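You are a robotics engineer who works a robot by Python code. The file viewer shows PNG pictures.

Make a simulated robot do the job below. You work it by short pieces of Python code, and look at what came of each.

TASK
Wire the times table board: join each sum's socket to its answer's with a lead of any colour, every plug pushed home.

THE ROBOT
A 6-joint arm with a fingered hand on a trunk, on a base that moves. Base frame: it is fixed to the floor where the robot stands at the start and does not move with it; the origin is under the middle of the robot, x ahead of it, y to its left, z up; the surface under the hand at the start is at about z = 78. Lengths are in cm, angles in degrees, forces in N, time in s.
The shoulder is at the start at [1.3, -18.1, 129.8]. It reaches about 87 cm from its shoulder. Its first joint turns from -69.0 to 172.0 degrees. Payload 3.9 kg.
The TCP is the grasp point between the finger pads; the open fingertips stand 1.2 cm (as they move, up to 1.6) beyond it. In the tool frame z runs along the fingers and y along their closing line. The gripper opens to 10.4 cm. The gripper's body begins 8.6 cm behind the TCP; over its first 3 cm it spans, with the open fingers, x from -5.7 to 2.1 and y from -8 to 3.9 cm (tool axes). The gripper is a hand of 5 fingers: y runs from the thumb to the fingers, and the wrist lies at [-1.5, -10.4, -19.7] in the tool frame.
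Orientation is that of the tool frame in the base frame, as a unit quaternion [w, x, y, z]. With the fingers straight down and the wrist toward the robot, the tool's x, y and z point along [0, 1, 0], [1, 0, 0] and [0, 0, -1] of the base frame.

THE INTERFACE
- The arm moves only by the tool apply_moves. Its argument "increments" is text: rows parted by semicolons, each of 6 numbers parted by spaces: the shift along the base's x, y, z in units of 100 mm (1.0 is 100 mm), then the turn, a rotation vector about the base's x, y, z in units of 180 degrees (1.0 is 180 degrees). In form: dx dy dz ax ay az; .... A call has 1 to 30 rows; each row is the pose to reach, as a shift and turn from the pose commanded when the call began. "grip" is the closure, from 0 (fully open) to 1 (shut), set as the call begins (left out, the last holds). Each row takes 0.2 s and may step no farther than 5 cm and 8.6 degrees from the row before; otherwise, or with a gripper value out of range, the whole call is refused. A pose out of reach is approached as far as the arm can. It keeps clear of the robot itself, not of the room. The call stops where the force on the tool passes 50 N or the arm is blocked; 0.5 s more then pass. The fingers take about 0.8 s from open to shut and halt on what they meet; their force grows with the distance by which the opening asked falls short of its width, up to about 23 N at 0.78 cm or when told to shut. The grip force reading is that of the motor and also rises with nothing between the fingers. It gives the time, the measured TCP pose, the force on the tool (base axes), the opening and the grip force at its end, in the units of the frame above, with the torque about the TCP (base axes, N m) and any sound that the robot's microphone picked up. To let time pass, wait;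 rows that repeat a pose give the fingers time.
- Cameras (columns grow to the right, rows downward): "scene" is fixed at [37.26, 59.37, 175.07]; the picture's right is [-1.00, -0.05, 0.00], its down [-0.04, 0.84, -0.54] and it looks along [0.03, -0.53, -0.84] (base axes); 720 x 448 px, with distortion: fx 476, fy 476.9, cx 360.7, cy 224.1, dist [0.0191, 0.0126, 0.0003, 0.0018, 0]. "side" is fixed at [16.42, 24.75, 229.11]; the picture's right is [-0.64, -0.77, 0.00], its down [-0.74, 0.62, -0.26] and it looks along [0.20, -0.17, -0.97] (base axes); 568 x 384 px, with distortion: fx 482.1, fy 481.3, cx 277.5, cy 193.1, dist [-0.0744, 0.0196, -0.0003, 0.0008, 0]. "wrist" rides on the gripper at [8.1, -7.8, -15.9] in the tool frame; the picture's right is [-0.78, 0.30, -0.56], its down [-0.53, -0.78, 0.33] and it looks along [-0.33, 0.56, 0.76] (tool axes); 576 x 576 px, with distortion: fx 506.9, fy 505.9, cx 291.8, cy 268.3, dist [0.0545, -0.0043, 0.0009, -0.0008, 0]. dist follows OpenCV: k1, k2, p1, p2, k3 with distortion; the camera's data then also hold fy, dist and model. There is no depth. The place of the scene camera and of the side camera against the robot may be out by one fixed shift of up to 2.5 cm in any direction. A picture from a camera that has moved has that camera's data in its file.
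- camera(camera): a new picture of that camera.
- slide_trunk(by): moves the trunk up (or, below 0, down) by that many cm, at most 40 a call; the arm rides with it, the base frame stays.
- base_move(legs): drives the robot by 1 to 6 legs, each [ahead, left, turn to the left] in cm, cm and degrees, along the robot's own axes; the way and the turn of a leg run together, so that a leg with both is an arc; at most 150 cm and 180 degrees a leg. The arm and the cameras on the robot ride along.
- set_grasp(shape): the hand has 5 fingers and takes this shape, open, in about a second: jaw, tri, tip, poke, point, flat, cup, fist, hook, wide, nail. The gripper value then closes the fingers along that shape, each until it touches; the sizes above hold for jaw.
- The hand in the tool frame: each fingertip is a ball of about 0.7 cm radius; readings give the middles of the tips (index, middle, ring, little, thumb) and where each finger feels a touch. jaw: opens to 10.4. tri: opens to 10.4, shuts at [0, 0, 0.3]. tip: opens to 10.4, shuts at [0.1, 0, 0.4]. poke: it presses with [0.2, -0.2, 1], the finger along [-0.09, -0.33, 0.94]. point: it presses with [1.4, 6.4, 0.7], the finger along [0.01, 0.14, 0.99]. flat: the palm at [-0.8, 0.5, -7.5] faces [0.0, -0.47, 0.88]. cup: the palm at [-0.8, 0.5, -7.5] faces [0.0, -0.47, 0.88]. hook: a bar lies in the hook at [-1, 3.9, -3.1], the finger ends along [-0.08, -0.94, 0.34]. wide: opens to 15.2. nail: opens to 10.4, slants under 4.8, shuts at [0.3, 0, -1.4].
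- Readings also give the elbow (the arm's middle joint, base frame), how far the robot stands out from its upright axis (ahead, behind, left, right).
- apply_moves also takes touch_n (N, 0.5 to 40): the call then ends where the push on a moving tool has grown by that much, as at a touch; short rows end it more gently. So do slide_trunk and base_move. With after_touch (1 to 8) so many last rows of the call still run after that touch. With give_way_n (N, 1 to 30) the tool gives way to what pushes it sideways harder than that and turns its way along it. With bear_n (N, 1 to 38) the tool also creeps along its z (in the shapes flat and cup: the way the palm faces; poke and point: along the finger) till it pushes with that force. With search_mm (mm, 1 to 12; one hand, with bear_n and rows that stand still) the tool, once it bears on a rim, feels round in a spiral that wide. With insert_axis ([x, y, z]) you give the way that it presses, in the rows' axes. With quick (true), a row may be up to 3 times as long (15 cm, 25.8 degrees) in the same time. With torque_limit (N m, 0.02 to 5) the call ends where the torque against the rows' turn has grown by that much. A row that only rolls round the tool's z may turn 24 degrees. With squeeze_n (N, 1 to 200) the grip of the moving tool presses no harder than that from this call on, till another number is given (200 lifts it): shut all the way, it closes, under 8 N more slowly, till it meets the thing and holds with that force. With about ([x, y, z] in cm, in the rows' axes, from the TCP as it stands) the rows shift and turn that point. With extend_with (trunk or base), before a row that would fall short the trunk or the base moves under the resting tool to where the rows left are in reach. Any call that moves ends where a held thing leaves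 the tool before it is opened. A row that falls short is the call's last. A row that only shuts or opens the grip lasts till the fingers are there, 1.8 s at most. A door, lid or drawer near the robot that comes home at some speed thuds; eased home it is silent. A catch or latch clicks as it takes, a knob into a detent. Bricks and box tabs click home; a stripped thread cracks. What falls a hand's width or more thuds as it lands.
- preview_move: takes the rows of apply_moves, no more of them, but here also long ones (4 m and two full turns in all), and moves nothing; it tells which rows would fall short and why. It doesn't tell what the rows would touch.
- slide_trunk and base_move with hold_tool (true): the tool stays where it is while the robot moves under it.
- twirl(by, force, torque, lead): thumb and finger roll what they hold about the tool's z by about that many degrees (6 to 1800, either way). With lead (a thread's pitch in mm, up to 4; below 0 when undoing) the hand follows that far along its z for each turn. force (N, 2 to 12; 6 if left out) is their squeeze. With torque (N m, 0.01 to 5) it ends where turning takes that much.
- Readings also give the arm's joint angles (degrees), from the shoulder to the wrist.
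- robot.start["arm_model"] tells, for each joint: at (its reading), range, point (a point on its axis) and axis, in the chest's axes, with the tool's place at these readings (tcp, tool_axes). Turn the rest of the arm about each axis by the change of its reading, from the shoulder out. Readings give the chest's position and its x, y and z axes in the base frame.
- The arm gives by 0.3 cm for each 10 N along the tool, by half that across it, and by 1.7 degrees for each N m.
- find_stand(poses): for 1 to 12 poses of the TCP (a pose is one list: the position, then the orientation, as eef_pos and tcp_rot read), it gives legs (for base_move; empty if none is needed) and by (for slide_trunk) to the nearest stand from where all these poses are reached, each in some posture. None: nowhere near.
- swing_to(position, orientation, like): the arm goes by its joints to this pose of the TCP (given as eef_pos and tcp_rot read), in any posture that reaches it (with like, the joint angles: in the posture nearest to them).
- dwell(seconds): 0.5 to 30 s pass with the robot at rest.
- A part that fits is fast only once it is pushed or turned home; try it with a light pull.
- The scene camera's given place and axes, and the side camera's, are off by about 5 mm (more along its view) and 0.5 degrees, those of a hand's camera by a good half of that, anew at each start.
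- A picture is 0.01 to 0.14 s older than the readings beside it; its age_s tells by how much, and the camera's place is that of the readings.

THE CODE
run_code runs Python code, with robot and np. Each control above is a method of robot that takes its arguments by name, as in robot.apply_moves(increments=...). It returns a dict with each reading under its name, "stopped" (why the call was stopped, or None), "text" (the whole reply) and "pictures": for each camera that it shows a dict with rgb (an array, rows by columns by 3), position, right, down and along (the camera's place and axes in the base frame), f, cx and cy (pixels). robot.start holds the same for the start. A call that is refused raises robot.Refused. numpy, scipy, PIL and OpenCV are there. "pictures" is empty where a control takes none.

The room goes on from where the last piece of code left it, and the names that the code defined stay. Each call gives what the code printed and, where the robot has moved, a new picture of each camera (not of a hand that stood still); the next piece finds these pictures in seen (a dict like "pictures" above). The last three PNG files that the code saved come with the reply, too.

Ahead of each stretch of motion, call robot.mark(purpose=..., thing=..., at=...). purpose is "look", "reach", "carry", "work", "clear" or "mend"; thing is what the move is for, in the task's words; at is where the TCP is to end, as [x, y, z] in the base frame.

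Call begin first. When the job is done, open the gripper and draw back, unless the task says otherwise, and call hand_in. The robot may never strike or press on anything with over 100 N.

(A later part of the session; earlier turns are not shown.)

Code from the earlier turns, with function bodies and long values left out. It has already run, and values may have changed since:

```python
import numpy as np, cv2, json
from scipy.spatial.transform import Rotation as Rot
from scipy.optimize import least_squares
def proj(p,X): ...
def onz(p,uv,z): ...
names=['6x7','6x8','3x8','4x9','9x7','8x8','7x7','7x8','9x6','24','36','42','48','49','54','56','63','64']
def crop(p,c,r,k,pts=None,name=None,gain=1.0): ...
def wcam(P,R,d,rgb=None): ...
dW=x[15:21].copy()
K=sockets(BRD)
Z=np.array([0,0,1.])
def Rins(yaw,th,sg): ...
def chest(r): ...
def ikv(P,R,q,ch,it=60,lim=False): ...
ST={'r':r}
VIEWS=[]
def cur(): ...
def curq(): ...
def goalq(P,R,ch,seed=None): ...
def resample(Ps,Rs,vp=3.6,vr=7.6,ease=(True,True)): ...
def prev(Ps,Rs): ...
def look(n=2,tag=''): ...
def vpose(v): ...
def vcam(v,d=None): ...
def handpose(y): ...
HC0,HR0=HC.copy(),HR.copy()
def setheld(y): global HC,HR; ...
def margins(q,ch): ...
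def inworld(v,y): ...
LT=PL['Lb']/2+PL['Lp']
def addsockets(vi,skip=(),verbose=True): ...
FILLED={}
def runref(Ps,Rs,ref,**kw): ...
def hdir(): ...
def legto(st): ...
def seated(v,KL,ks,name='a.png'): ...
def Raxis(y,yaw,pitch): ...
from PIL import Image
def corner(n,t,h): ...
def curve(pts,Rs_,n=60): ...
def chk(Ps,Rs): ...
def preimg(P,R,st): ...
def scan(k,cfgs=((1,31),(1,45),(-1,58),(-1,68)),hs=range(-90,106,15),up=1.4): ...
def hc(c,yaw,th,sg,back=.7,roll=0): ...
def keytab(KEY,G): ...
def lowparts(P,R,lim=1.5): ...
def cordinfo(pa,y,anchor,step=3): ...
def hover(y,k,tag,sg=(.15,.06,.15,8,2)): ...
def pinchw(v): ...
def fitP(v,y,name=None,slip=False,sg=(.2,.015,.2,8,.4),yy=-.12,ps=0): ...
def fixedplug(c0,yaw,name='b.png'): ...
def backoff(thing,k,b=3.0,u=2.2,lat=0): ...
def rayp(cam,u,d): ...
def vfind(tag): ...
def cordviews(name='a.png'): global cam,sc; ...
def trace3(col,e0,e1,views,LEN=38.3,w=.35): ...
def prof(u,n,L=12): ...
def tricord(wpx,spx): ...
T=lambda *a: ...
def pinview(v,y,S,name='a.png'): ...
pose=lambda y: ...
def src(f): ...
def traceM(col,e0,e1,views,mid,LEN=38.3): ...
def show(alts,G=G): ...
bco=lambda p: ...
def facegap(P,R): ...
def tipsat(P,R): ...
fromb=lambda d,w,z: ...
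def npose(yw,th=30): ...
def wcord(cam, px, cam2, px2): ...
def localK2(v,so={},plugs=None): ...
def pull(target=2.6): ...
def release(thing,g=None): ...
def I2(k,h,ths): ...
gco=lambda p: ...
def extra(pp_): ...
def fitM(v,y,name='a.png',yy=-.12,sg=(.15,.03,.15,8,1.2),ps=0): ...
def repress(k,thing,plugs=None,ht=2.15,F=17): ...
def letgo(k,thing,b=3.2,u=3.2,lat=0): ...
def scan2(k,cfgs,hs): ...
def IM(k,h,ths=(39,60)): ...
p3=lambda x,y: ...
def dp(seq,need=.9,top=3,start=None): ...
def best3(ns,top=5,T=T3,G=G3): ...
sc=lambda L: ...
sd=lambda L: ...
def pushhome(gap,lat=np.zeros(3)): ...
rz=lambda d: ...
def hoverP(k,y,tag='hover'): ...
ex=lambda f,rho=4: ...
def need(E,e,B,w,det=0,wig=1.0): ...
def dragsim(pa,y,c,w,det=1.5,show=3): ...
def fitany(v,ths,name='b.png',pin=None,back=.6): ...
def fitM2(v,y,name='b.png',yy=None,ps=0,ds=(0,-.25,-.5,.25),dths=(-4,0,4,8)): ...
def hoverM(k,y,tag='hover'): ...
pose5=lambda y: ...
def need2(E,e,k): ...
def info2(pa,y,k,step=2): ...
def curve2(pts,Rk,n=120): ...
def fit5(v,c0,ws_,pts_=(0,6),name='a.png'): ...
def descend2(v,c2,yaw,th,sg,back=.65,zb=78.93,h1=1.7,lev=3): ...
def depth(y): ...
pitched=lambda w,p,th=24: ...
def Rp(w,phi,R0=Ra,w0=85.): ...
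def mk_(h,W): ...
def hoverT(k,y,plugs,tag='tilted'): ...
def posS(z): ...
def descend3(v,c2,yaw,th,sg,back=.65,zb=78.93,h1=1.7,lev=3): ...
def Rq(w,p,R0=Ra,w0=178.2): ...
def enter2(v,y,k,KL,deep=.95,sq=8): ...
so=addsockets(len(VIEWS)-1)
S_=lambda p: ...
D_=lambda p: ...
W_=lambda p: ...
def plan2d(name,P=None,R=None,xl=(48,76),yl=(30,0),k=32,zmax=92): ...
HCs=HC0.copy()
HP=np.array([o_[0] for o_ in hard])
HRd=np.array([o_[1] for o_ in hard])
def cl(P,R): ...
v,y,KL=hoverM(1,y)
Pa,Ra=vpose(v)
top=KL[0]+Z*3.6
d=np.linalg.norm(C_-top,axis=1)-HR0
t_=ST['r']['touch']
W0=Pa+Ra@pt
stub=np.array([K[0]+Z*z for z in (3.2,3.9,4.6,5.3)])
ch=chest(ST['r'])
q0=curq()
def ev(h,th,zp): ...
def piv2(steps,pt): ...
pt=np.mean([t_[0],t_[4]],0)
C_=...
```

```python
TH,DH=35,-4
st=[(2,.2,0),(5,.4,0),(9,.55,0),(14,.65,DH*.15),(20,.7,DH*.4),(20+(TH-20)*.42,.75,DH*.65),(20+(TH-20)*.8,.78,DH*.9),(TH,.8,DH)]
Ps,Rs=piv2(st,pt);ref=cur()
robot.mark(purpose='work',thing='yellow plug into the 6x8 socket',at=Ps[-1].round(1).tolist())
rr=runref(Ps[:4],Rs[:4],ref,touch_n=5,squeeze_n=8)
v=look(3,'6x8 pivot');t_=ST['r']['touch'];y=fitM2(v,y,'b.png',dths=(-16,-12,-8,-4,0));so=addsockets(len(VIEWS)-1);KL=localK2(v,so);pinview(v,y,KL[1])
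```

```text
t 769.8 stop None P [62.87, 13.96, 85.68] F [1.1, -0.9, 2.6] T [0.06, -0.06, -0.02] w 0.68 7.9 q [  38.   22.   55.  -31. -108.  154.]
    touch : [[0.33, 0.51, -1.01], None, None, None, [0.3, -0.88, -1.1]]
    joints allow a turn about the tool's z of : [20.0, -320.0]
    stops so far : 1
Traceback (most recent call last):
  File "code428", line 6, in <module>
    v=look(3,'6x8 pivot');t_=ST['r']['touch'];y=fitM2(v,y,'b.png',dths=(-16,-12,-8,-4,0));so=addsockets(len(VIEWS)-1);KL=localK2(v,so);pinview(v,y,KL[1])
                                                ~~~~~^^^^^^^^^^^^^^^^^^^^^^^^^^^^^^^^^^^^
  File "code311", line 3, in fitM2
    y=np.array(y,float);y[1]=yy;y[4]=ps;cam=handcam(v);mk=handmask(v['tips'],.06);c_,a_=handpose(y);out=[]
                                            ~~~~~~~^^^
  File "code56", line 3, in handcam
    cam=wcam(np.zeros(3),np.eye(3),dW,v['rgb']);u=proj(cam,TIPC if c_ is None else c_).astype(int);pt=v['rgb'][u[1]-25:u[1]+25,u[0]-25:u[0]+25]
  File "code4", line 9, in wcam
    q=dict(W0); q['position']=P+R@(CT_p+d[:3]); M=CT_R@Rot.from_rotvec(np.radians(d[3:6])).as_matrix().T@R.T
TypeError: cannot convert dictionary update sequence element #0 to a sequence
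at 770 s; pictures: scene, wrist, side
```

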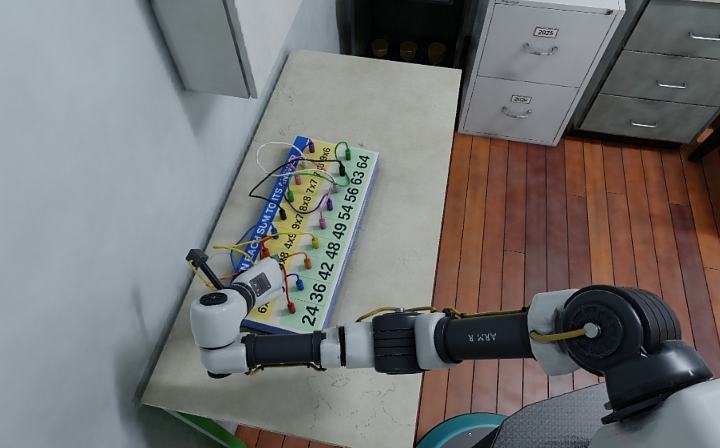

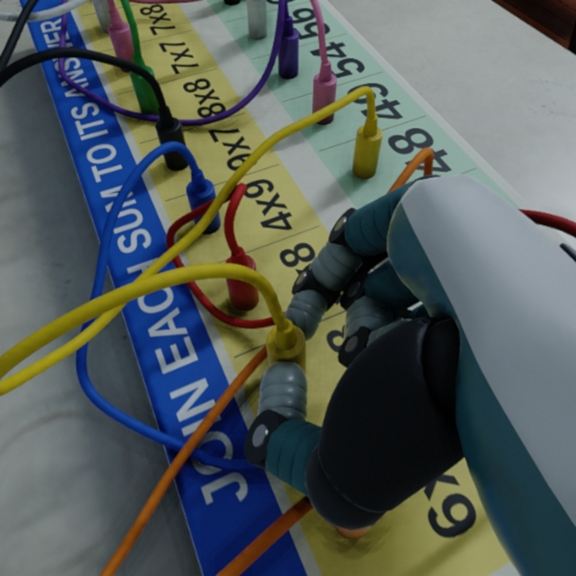

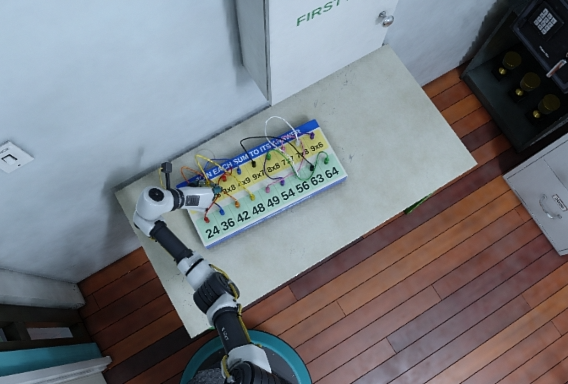

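```python
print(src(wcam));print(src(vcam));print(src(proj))
import types
mine={'W0','ch','q0','stub','ev','pt','st','TH','DH','top','d','C_','P2','R2','s','c','q','e','h','th','ds','ref','up'}
import dis
for n,f in list(globals().items()):
    if isinstance(f,types.FunctionType):
        g={i.argval for i in dis.get_instructions(f) if i.opname=='LOAD_GLOBAL'}&mine
        if g:print(n,g)
print({k:(v_ if k!='rgb' else 0) for k,v_ in robot.start['pictures']['wrist'].items()})
```

```text
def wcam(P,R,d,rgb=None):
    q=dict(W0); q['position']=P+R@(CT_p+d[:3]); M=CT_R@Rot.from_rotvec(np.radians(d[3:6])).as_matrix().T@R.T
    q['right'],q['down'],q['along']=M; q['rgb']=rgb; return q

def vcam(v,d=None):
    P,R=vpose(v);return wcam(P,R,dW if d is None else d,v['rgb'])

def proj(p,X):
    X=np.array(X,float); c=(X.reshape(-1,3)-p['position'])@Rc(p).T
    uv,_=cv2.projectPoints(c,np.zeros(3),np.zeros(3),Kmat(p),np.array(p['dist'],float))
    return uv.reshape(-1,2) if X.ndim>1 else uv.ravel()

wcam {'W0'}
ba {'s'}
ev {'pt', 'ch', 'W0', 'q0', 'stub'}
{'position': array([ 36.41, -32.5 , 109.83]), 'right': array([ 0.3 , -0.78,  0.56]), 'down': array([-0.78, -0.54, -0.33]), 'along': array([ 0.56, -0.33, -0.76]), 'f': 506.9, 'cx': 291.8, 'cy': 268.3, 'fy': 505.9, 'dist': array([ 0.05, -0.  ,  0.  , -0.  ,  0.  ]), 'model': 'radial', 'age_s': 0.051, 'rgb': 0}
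at 770 s; pictures: none, as the robot has not moved
```

```python
W0=dict(robot.start['pictures']['wrist']);print(np.array(W0['dist']).tolist())
y=fitM2(v,y,'b.png',dths=(-16,-12,-8,-4,0));so=addsockets(len(VIEWS)-1);KL=localK2(v,so);pinview(v,y,KL[1]);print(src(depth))
```

```text
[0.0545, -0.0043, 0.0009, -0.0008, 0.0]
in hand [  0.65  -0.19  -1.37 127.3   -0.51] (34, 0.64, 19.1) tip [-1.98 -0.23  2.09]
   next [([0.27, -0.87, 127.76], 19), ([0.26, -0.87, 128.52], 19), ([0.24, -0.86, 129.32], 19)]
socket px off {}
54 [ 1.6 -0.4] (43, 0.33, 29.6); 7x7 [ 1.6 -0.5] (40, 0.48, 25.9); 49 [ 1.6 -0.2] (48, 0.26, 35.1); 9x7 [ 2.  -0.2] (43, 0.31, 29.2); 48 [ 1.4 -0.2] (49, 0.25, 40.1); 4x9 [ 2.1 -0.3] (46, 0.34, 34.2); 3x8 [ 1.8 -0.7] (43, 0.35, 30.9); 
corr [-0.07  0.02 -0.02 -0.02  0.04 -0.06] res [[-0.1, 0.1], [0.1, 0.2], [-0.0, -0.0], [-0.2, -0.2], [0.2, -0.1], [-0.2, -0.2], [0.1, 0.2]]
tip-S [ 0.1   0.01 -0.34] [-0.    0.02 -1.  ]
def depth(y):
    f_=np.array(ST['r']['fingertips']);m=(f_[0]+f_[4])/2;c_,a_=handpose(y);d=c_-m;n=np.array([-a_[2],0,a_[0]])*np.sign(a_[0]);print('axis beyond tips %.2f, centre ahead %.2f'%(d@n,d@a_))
at 770 s; pictures: b.png, a.png
```

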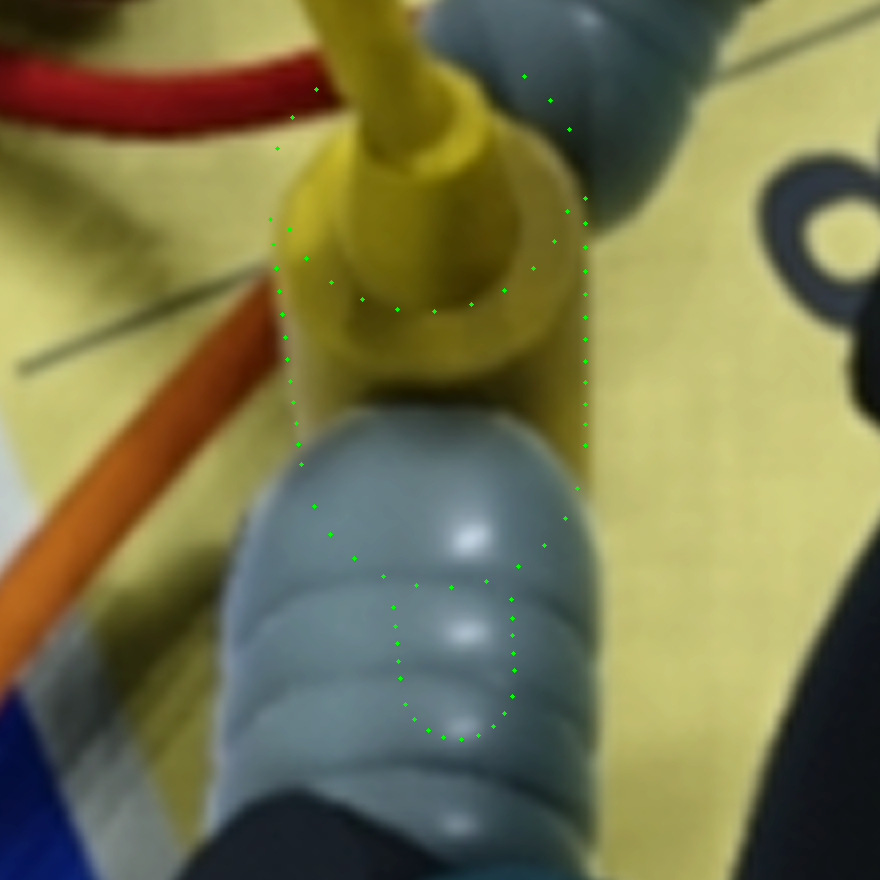

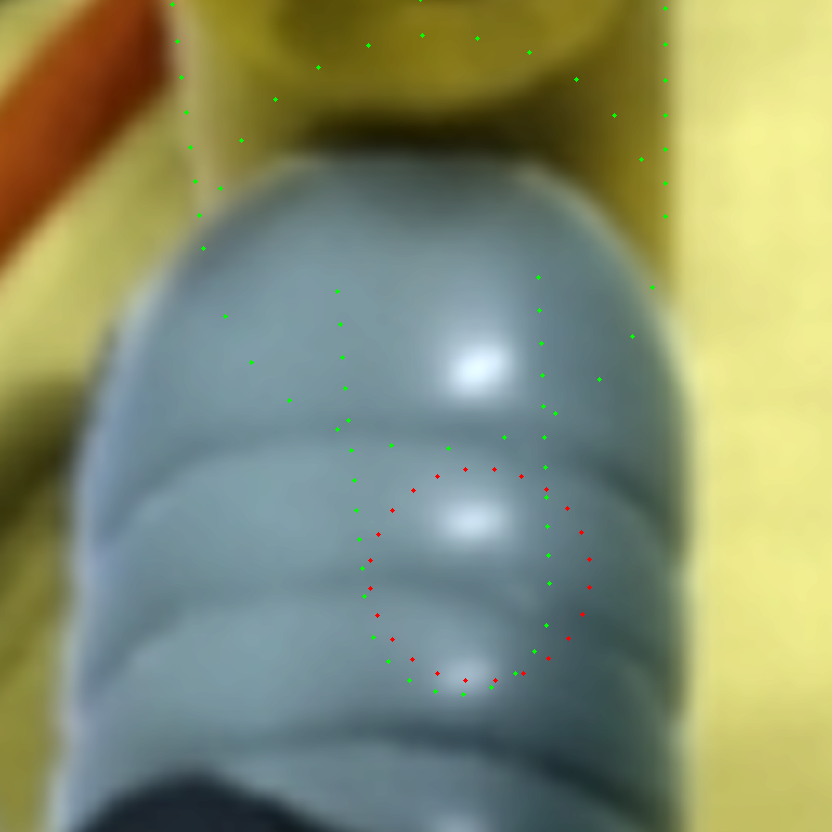

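```python
y=np.array([.27,-.19,-.87,127.8,0]);cw,aw=inworld(v,y);print(cw+aw*LT-KL[1],aw);depth(y)
cam=vcam(v)
for z in (83.3,83.8,84.3,84.8,85.3):
    A=np.array([onz(cam,u,z) for u in [(200,430),(230,392),(250,368),(264,353)]]);dd=A[-1]-A[-2];dd/=np.linalg.norm(dd);r=KL[1]-A[-1];r[2]=0
    print(z,A[-1].round(1),'dist of line to socket %.2f'%np.cross(dd,r)[2],'along %.2f'%(dd@r))
```

```text
[ 0.04  0.03 -0.97] [-0.01  0.02 -1.  ]
axis beyond tips 0.23, centre ahead 0.54
83.3 [62.5 12.5 83.3] dist of line to socket -2.04 along -0.64
83.8 [62.6 12.7 83.8] dist of line to socket -1.86 along -0.47
84.3 [62.7 13.  84.3] dist of line to socket -1.68 along -0.31
84.8 [62.9 13.2 84.8] dist of line to socket -1.50 along -0.14
85.3 [63.  13.4 85.3] dist of line to socket -1.32 along 0.03
at 770 s; pictures: none, as the robot has not moved
```

```python
rr=runref(Ps[4:],Rs[4:],(Ps[3],Rs[3]),touch_n=5,squeeze_n=8)
v=look(3,'6x8 pivot2');t_=ST['r']['touch'];y0=y.copy();y0[3]-=21
t_=ST['r']['touch'];pp=np.array([.31,-.19,-1.05]);a_=handpose(y0)[1];y0[:3]=pp+a_*.3+np.array([.12,0,.08])
y=fitM2(v,y0,'b.png',ds=(0,.25,-.25),dths=(-4,0,4));so=addsockets(len(VIEWS)-1);KL=localK2(v,so);pinview(v,y,KL[1]);depth(y);print(cl(*vpose(v)))
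```

```text
t 771.2 stop None P [62.54, 14.33, 85.47] F [-0.3, 0.5, 0.7] T [-0.02, -0.01, 0.06] w 0.76 3.9 q [  50.   25.   41.  -17. -114.  145.]
    touch : [[0.48, 0.5, -1.07], None, None, None, [0.45, -0.85, -1.38]]
    joints allow a turn about the tool's z of : [20.0, -270.0]
    stops so far : 1
in hand [  0.54  -0.16  -1.03 108.16   0.97] (55, 0.76, 27.7) tip [-0.81 -0.08  3.11]
   next [([0.51, -0.95, 106.11], 26), ([0.46, -0.82, 109.69], 23), ([0.53, -1.01, 109.15], 23)]
socket px off {}
49 [1.5 0.9] (51, 0.25, 39.9); 9x7 [1.4 0.9] (42, 0.5, 28.1); 48 [2.  0.8] (49, 0.25, 40.3); 4x9 [1.1 1.9] (46, 0.32, 33.4); 3x8 [1.6 1. ] (50, 0.47, 35.2); 
corr [ 0.02  0.08  0.03  0.05  0.05 -0.04] res [[-0.1, -0.0], [0.0, 0.1], [-0.4, 0.1], [0.3, -0.8], [-0.0, 0.3]]
tip-S [-0.04  0.02 -0.88] [-0.04  0.03 -1.  ]
axis beyond tips 0.30, centre ahead 0.30
[ 2.15  3.09 -0.62  0.21 -0.32 -0.2 ]
at 771 s; pictures: scene, wrist, side, b.png, a.png
```

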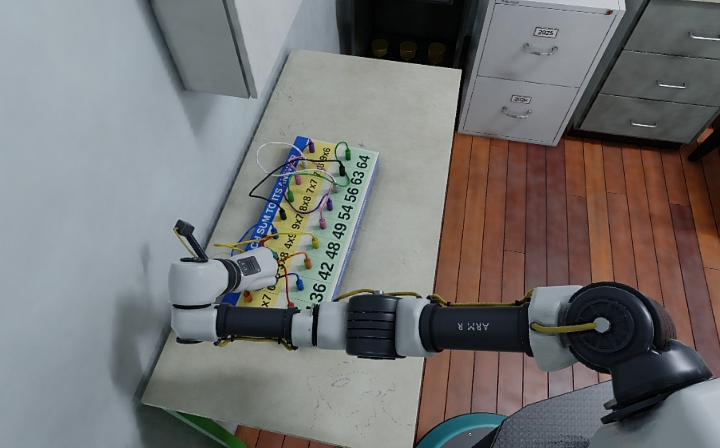

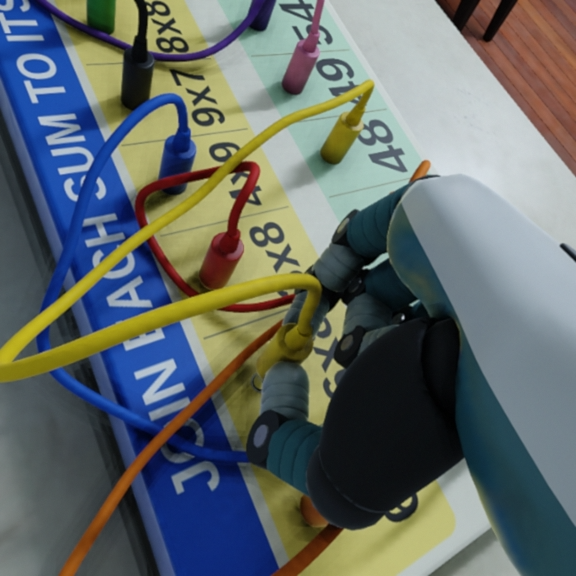

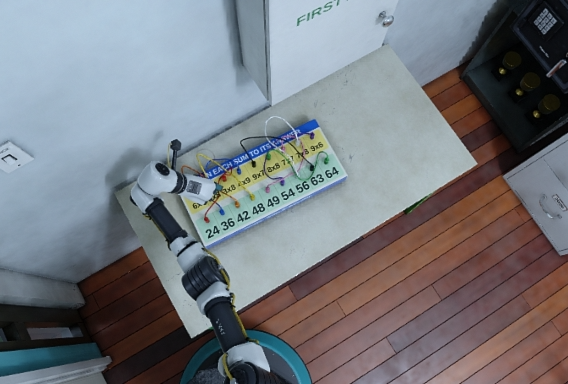

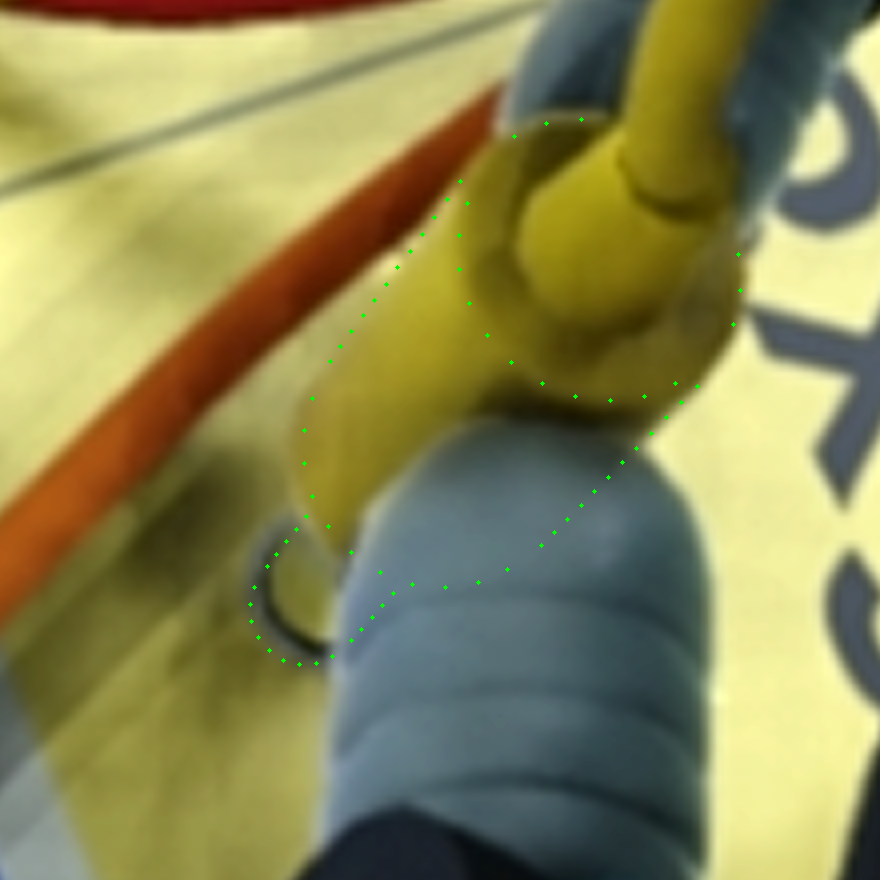

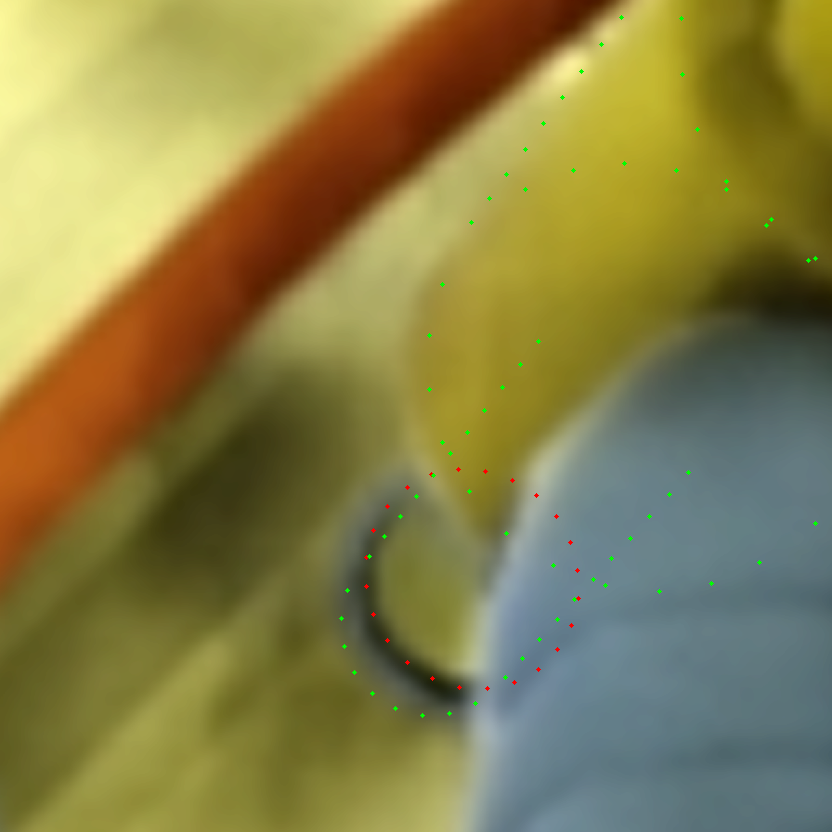

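```python
cw,aw=inworld(v,y);lat=(KL[1]-cw)*.6;lat[2]=0;print(lat)
robot.mark(purpose='work',thing='push the yellow plug home in the 6x8 socket',at=(cur()[0]-Z*2.1).round(1).tolist())
ok=pushhome(1.95,lat);print(ok)
v=look(3,'6x8 pushed');crop(vcam(v),(280,370),70,6,'c.png') if False else None
```

```text
[-0.07  0.08  0.  ]
t 774.6 stop None P [62.56, 14.43, 83.42] F [-0.6, 2.3, 13.3] T [0.05, -0.01, -0.03] w 0.72 20.2 q [  51.   24.   35.  -17. -109.  147.]
    touch : [[0.15, 0.49, -0.92], None, None, None, [0.3, -0.89, -1.04]]
    joints allow a turn about the tool's z of : [10.0, -270.0]
    heard : snap
    stops so far : 1
t 775.2 stop None P [62.5, 14.59, 83.34] F [-2.0, 2.1, 15.9] T [0.05, -0.01, -0.02] w 0.73 20.1 q [  52.   24.   34.  -17. -109.  147.]
    touch : [[0.32, 0.51, -0.88], None, None, None, [0.34, -0.79, -1.07]]
    joints allow a turn about the tool's z of : [10.0, -260.0]
    stops so far : 1
pushed 2.13 heard ['snap', None] tips z [84.66 84.91]
True
at 775 s; pictures: scene, wrist, side
```

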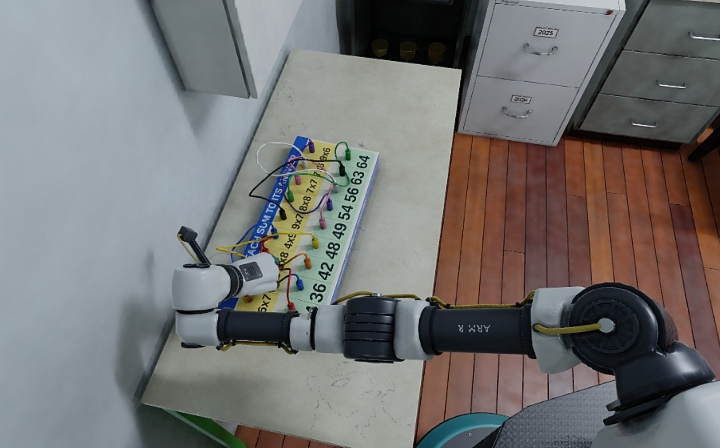

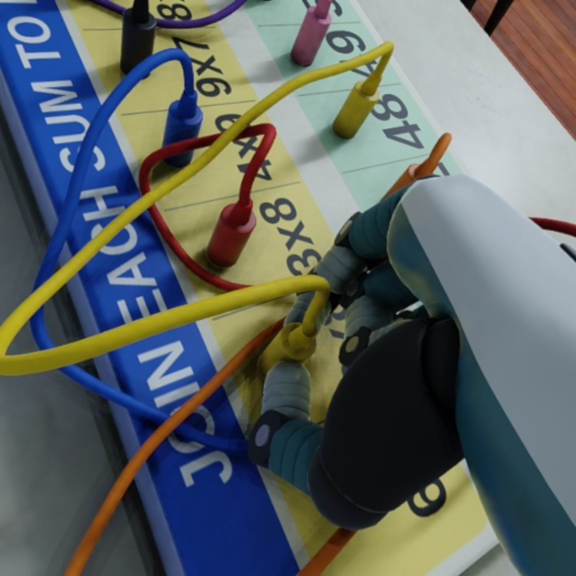

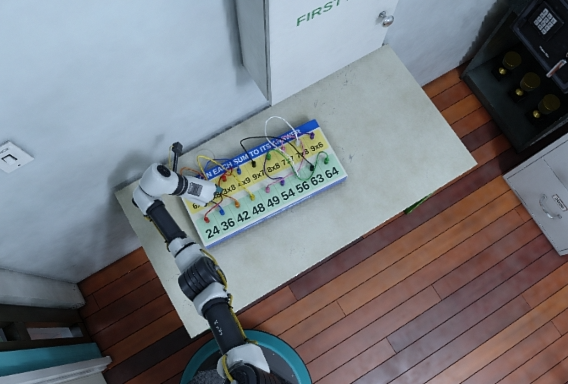

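```python
FILLED[1]='yellow';setheld(None)
v=letgo(1,'yellow plug in the 6x8 socket',b=1.8,u=5.5);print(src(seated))
```

```text
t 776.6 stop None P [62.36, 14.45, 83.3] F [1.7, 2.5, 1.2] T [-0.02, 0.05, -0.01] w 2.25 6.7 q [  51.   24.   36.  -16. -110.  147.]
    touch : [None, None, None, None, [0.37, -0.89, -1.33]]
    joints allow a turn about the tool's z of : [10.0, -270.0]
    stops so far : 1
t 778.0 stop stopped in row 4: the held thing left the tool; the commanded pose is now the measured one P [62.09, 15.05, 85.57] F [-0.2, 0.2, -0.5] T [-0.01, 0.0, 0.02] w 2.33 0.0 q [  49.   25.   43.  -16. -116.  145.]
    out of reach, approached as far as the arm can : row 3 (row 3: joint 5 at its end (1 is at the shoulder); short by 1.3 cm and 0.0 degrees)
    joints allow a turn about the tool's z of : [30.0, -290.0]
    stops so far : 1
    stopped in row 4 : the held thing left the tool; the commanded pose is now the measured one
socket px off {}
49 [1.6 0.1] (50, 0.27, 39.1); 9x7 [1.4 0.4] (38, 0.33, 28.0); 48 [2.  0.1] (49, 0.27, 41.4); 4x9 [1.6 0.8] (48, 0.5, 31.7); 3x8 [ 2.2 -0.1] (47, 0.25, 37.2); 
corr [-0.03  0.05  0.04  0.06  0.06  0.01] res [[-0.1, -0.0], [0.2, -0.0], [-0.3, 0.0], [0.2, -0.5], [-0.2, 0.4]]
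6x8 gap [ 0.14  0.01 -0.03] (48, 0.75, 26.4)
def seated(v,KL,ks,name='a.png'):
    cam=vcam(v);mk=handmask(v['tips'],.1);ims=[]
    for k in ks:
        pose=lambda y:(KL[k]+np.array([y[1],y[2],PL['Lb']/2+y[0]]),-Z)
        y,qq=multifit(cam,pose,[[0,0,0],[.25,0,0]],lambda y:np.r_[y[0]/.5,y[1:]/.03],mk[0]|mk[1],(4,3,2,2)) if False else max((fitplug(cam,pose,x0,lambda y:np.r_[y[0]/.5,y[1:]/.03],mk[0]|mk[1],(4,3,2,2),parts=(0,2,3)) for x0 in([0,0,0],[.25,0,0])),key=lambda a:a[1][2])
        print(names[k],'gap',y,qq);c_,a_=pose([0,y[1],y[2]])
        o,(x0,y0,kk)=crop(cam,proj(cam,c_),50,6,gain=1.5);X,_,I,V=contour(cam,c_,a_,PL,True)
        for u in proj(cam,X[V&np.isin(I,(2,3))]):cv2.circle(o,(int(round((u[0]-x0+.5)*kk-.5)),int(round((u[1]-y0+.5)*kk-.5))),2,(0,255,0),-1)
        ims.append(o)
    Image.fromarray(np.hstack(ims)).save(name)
at 778 s; pictures: scene, wrist, side, a.png
```

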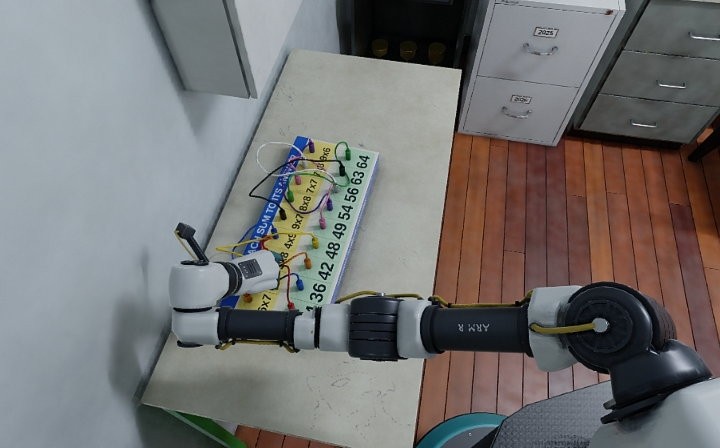

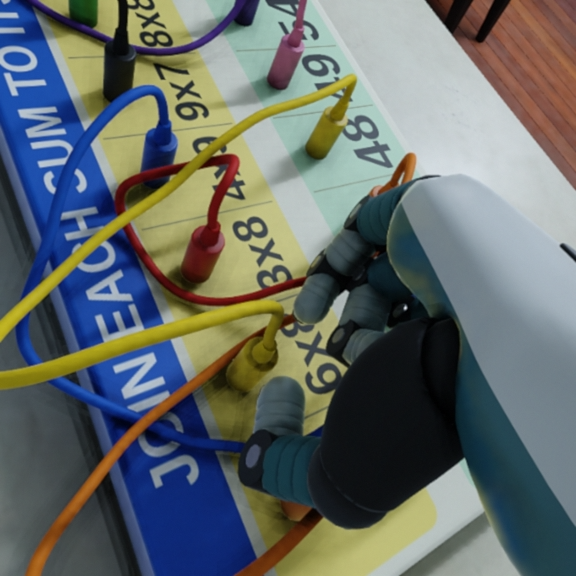

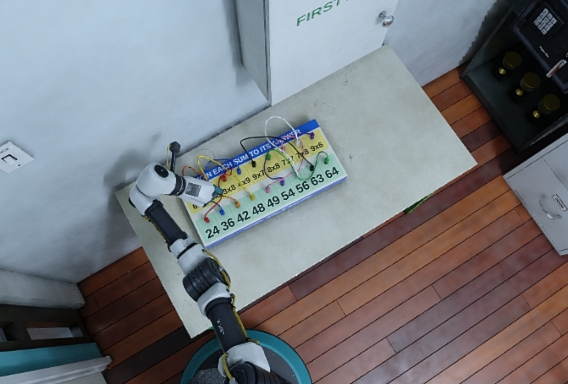

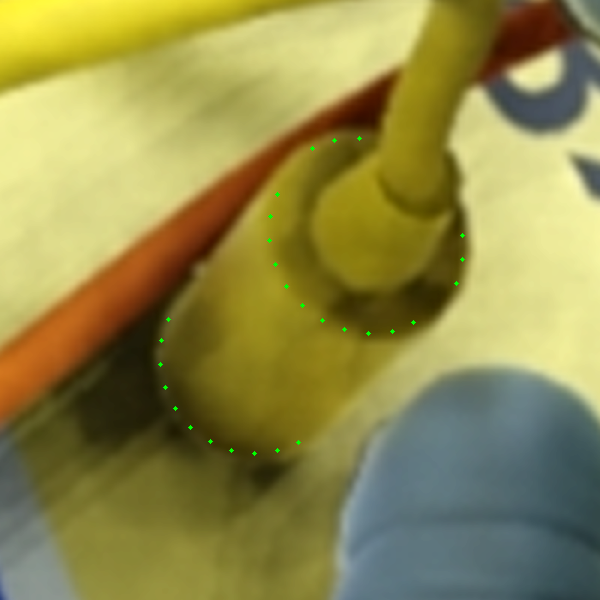

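```python
print([w['tag'] for w in VIEWS[-4:]]);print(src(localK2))
vp_=VIEWS[-2];KLp=localK2(vp_,{},plugs=[p for p in FILLED if p!=1]) if True else None
seated(vp_,KLp,[1],'b.png')
KLn=localK2(v,{},plugs=[p for p in FILLED if p!=1]);seated(v,KLn,[2,3,12,1],'a.png')
```

```text
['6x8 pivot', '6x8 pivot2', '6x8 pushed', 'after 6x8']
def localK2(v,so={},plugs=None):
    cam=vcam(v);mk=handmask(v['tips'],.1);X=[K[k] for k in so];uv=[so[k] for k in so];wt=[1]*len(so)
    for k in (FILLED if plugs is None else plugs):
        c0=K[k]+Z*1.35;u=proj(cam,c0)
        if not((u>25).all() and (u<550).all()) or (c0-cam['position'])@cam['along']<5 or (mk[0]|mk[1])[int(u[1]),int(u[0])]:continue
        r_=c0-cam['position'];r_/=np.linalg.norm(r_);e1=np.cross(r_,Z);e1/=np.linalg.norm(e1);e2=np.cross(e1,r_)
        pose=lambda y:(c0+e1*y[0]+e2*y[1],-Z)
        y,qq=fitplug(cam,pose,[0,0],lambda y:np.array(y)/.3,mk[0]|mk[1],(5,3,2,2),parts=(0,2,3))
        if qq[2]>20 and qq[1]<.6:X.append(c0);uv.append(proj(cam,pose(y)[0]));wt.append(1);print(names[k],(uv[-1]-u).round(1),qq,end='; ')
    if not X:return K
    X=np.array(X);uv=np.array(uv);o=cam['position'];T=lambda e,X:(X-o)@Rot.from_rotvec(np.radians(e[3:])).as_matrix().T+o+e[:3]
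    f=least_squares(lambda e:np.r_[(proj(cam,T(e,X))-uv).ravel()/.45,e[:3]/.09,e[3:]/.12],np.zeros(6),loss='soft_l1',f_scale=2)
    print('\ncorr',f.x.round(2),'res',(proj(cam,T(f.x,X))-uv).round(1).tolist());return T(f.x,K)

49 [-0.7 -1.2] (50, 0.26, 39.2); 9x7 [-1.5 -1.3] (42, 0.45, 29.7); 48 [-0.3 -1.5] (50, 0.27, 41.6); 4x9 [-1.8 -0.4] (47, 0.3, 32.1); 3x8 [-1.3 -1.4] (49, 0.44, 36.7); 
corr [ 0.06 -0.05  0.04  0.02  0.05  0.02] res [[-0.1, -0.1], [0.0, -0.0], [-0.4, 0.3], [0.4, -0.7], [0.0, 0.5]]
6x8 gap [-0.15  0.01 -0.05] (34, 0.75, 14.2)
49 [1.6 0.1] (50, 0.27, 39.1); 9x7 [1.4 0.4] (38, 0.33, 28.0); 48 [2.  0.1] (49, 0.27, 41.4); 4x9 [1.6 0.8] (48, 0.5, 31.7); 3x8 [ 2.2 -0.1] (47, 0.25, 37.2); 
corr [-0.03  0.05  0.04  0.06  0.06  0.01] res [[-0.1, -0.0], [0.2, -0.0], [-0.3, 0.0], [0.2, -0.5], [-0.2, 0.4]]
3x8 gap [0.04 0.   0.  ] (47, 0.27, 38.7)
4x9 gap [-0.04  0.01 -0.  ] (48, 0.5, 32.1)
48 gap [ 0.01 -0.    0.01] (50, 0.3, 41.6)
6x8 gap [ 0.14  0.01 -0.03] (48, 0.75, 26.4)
at 778 s; pictures: b.png
```

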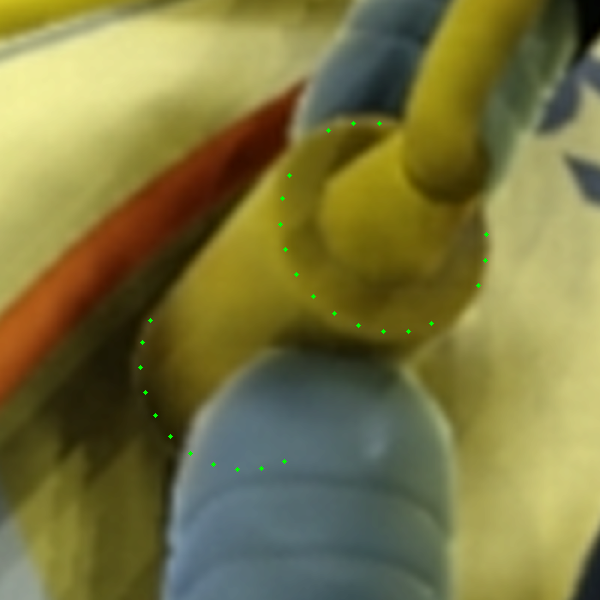

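```python
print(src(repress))
from scipy import ndimage as ndi
def rect(w,ctr,half=5.,res=.02,z=83.12):
    cam=vcam(w);g=np.arange(-half,half,res);X,Y=np.meshgrid(g,g);Pw=np.stack([ctr[0]+X,ctr[1]-Y,np.full_like(X,z)],-1)
    u=proj(cam,Pw.reshape(-1,3)).reshape(len(g),len(g),2).astype(np.float32)
    return cv2.remap(np.asarray(w['rgb'],np.float32),u[...,0],u[...,1],cv2.INTER_CUBIC)
ims=[rect(w,K[1]+np.array([-1,-2,0])) for w in VIEWS[-3:]]
Image.fromarray(np.clip(np.hstack(ims)*1.3,0,255).astype(np.uint8)).save('a.png')
```

```text
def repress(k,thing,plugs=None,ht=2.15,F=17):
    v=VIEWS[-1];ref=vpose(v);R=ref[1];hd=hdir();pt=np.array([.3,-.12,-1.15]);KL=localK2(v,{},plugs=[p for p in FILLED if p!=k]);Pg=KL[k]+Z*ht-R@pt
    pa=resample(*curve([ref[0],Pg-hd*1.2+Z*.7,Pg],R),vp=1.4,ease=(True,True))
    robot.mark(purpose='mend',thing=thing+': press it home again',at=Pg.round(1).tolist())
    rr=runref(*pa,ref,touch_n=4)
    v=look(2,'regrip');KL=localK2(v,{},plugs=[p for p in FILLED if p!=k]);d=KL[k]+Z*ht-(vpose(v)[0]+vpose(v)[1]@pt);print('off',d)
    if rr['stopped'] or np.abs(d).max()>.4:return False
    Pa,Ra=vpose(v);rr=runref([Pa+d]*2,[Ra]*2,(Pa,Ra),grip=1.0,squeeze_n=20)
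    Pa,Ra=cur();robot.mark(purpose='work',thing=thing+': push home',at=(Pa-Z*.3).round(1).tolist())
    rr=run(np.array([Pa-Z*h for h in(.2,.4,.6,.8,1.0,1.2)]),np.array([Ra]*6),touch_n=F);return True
at 778 s; pictures: a.png
```

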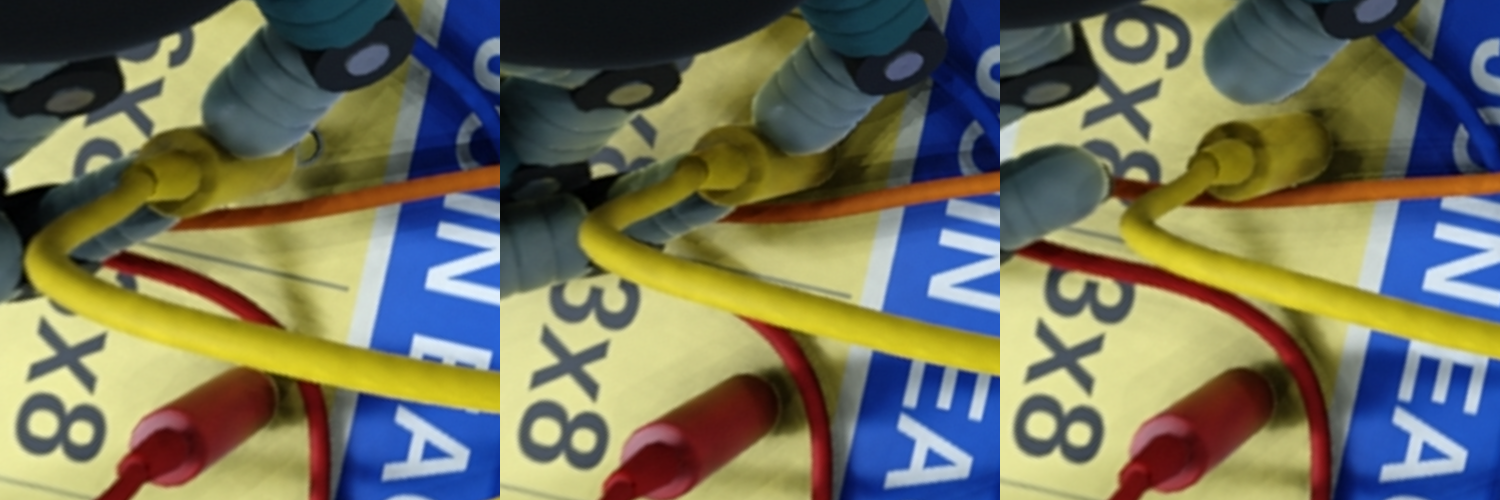

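```python
def gray(a):
    g=np.log(a.mean(2)+8);return (ndi.gaussian_filter(g,1.5)-ndi.gaussian_filter(g,14)).astype(np.float32)
G=[gray(a) for a in ims]
patches={'x8':(330,465,15,108),'IN':(205,290,415,490),'A':(410,485,380,470)}
SH=[]
for j in (1,2):
    sh=[]
    for n,(a,b,c,d_) in patches.items():
        T=G[0][a:b,c:d_];best=None
        f=least_squares(lambda s_:(ndi.map_coordinates(G[j],np.mgrid[a:b,c:d_]+s_[:2,None,None],order=1)*s_[2]-T).ravel(),[2.,0.,1.],diff_step=None,x_scale=[1,1,.1],loss='soft_l1',f_scale=.1)
        sh.append(f.x[:2]);print(j,n,f.x.round(2),round(f.cost,1))
    SH.append(np.mean(sh,0))
out=[]
for w,s_ in zip(VIEWS[-3:],[np.zeros(2)]+SH):
    ctr=K[1]+np.array([s_[1]*.02,-s_[0]*.02,0]);a=rect(w,ctr,half=2.4,res=.008);a=np.clip(255*(a/255)**.7*1.15,0,255).astype(np.uint8).copy()
    cv2.circle(a,(300,300),int(.675/.008),(255,0,0),1);cv2.circle(a,(300,300),int(.34/.008),(255,0,0),1);out.append(a)
Image.fromarray(np.hstack(out)).save('a.png')
for w in VIEWS[-3:]:
    r=vcam(w)['position']-K[1];print(r,np.degrees(np.arctan2(r[2],np.hypot(*r[:2]))))
```

```text
1 x8 [7.66 2.64 1.05] 3.2
1 IN [7.51 2.47 1.06] 4.6
1 A [7.47 2.5  0.99] 3.7
2 x8 [ 1.53 -2.22  0.98] 0.9
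2 IN [ 1.09 -2.59  1.04] 3.2
2 A [ 1.   -2.29  0.96] 3.9
code437:15: RuntimeWarning: invalid value encountered in power
  ctr=K[1]+np.array([s_[1]*.02,-s_[0]*.02,0]);a=rect(w,ctr,half=2.4,res=.008);a=np.clip(255*(a/255)**.7*1.15,0,255).astype(np.uint8).copy()
code437:15: RuntimeWarning: invalid value encountered in cast
  ctr=K[1]+np.array([s_[1]*.02,-s_[0]*.02,0]);a=rect(w,ctr,half=2.4,res=.008);a=np.clip(255*(a/255)**.7*1.15,0,255).astype(np.uint8).copy()
[ 8.41  1.15 20.38] 67.38149535289465
[ 8.53  1.03 18.3 ] 64.86200582927681
[ 8.04  1.7  20.38] 68.04670120699889
at 778 s; pictures: a.png
```

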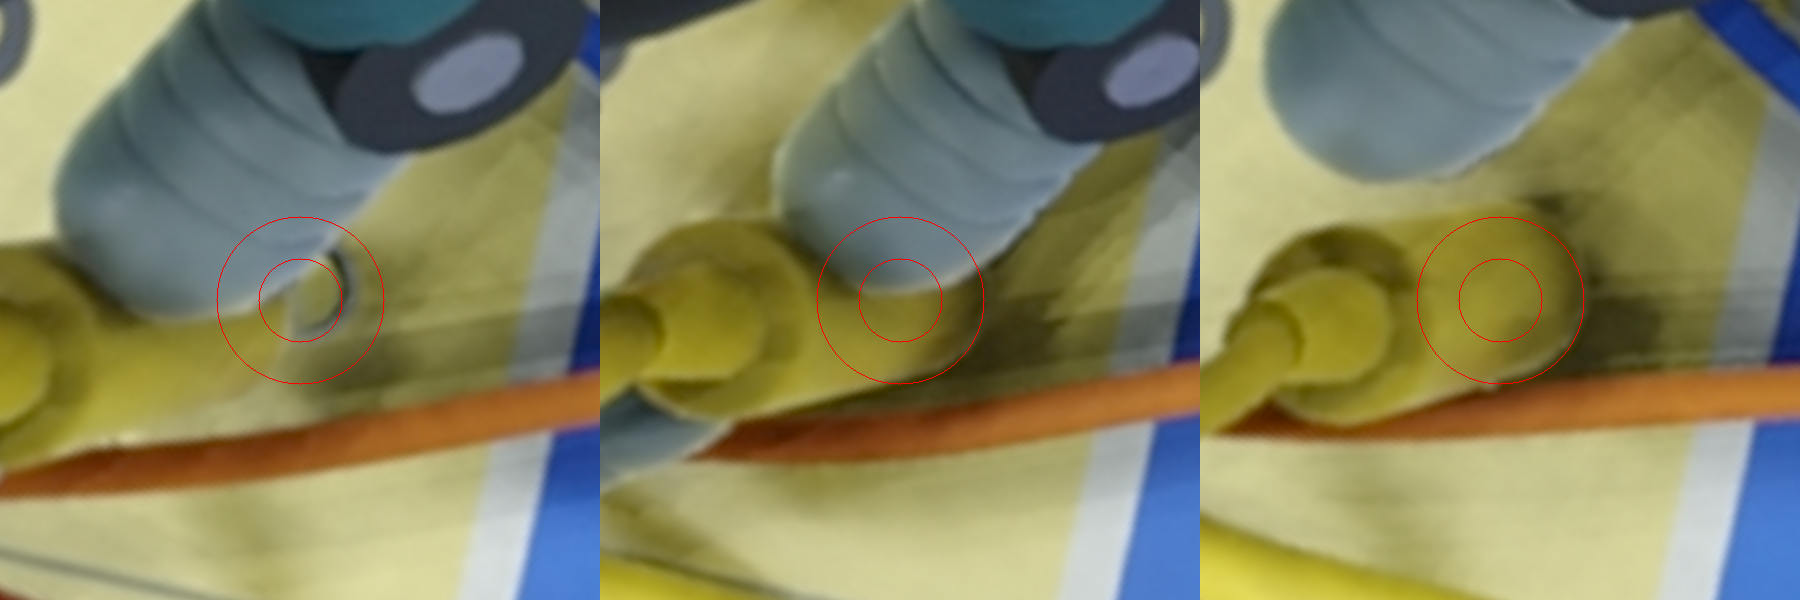

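```python
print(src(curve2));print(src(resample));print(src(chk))
Pa,Ra=cur();hd=hdir();h0=np.degrees(np.arctan2(hd[1],hd[0]));print(h0,K[9],K[10],K[11])
keys=[(0,0,75,0),(.6,2.5,68,1),(2.2,5.2,57,3),(6,7.6,42,6),(12,8.5,28,10)]
from scipy.interpolate import PchipInterpolator as PC
def retreat(keys):
    kk=np.array(keys,float);s=np.linspace(0,len(kk)-1,120);z=PC(np.arange(len(kk)),kk)(s)
    R0=Rins(h0,75,-1);dR=Ra@R0.T
    Ps=np.array([Pa-hd*b+Z*u for b,u,_,_ in z]);Rs=np.array([Rot.from_rotvec(Rot.from_matrix(dR).as_rotvec()*(1-i/119)).as_matrix()@Rins(h0+dh,th,-1) for i,(_,_,th,dh) in enumerate(z)])
    return resample(Ps,Rs,vp=2.0,vr=6)
pa=retreat(keys);print(prev(*pa));ch=chest(ST['r']);q=curq()
for P,R in zip(*pa):
    q,e=ikv(P[None],R[None],q[None],ch);q=q[0];C_=HCs@R.T+P
    print(P.round(1),q.round(),'stub %.2f'%(np.linalg.norm(C_[:,None]-stub,axis=-1)-HR0[:,None]-.2).min(),cl(P,R).round(1),margins(q[None],ch)[0][[1,3,5,8]].round(1))
cam=wcam(P,R,dW)
for k in (0,1,2,3,9,10,11):
    r=cam['position']-K[k];print(names[k],proj(cam,K[k]+Z).round(),np.degrees(np.arctan2(r[2],np.hypot(*r[:2]))).round(),np.linalg.norm(r).round())
```

```text
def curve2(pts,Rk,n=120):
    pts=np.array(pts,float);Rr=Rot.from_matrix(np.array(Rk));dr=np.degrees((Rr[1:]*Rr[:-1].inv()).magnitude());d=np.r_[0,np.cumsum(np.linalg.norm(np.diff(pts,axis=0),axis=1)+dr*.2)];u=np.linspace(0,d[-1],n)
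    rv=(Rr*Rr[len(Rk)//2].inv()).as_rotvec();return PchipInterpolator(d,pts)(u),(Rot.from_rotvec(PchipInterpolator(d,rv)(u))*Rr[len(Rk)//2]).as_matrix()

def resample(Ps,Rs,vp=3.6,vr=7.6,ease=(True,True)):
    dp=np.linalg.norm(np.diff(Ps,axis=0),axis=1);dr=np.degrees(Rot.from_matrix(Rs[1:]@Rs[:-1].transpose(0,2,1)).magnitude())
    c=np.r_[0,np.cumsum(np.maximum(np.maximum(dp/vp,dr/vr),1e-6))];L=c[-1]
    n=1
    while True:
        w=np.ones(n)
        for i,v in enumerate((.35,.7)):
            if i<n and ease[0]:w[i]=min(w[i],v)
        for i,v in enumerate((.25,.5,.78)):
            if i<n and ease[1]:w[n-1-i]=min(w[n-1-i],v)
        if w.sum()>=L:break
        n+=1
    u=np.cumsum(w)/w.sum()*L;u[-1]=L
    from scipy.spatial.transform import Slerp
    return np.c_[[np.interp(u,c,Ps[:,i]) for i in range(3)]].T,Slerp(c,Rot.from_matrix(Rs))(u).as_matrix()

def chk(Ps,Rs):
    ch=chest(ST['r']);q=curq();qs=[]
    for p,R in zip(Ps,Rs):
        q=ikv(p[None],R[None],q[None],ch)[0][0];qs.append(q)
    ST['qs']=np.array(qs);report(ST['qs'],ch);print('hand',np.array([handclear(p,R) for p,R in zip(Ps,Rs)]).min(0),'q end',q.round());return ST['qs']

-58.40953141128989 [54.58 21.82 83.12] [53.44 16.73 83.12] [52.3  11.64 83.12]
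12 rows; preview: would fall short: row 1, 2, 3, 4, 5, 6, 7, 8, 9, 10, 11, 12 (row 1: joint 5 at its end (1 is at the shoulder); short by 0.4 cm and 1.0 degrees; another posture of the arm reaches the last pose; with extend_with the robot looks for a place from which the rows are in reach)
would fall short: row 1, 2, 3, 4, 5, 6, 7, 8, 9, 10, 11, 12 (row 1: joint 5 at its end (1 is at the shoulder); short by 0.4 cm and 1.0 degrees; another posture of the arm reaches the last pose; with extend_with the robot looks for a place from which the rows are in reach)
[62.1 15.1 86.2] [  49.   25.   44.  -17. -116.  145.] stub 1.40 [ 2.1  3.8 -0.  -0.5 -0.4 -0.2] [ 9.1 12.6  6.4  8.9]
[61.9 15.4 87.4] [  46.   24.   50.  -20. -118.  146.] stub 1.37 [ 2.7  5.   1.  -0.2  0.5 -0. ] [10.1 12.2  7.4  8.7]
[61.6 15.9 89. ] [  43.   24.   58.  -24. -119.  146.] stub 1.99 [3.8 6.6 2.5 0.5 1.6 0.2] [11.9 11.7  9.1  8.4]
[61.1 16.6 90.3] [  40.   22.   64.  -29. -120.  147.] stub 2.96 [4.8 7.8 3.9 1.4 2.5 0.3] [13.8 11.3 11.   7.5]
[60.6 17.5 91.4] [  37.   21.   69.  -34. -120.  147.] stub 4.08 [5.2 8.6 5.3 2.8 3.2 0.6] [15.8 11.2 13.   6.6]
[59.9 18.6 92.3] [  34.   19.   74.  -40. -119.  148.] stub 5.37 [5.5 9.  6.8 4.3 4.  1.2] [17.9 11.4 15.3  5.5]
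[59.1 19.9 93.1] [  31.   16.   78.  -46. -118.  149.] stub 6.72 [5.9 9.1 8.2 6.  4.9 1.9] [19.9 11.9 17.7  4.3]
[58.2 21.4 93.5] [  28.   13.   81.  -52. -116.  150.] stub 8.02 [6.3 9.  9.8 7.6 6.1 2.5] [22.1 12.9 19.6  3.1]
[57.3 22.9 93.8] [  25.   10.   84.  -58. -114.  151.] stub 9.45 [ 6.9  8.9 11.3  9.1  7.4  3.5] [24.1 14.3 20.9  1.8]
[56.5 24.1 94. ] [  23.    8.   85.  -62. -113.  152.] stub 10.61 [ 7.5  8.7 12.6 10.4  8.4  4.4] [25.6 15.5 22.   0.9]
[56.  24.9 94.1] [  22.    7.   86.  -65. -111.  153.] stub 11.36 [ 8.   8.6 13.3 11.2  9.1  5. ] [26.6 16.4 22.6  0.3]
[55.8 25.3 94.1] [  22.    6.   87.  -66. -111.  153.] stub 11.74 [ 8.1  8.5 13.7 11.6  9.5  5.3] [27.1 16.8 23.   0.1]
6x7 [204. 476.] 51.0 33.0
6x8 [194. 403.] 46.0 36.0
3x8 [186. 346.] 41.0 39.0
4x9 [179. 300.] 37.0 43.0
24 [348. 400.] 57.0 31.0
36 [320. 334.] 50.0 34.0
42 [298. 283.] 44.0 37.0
at 778 s; pictures: scene, wrist, side
```

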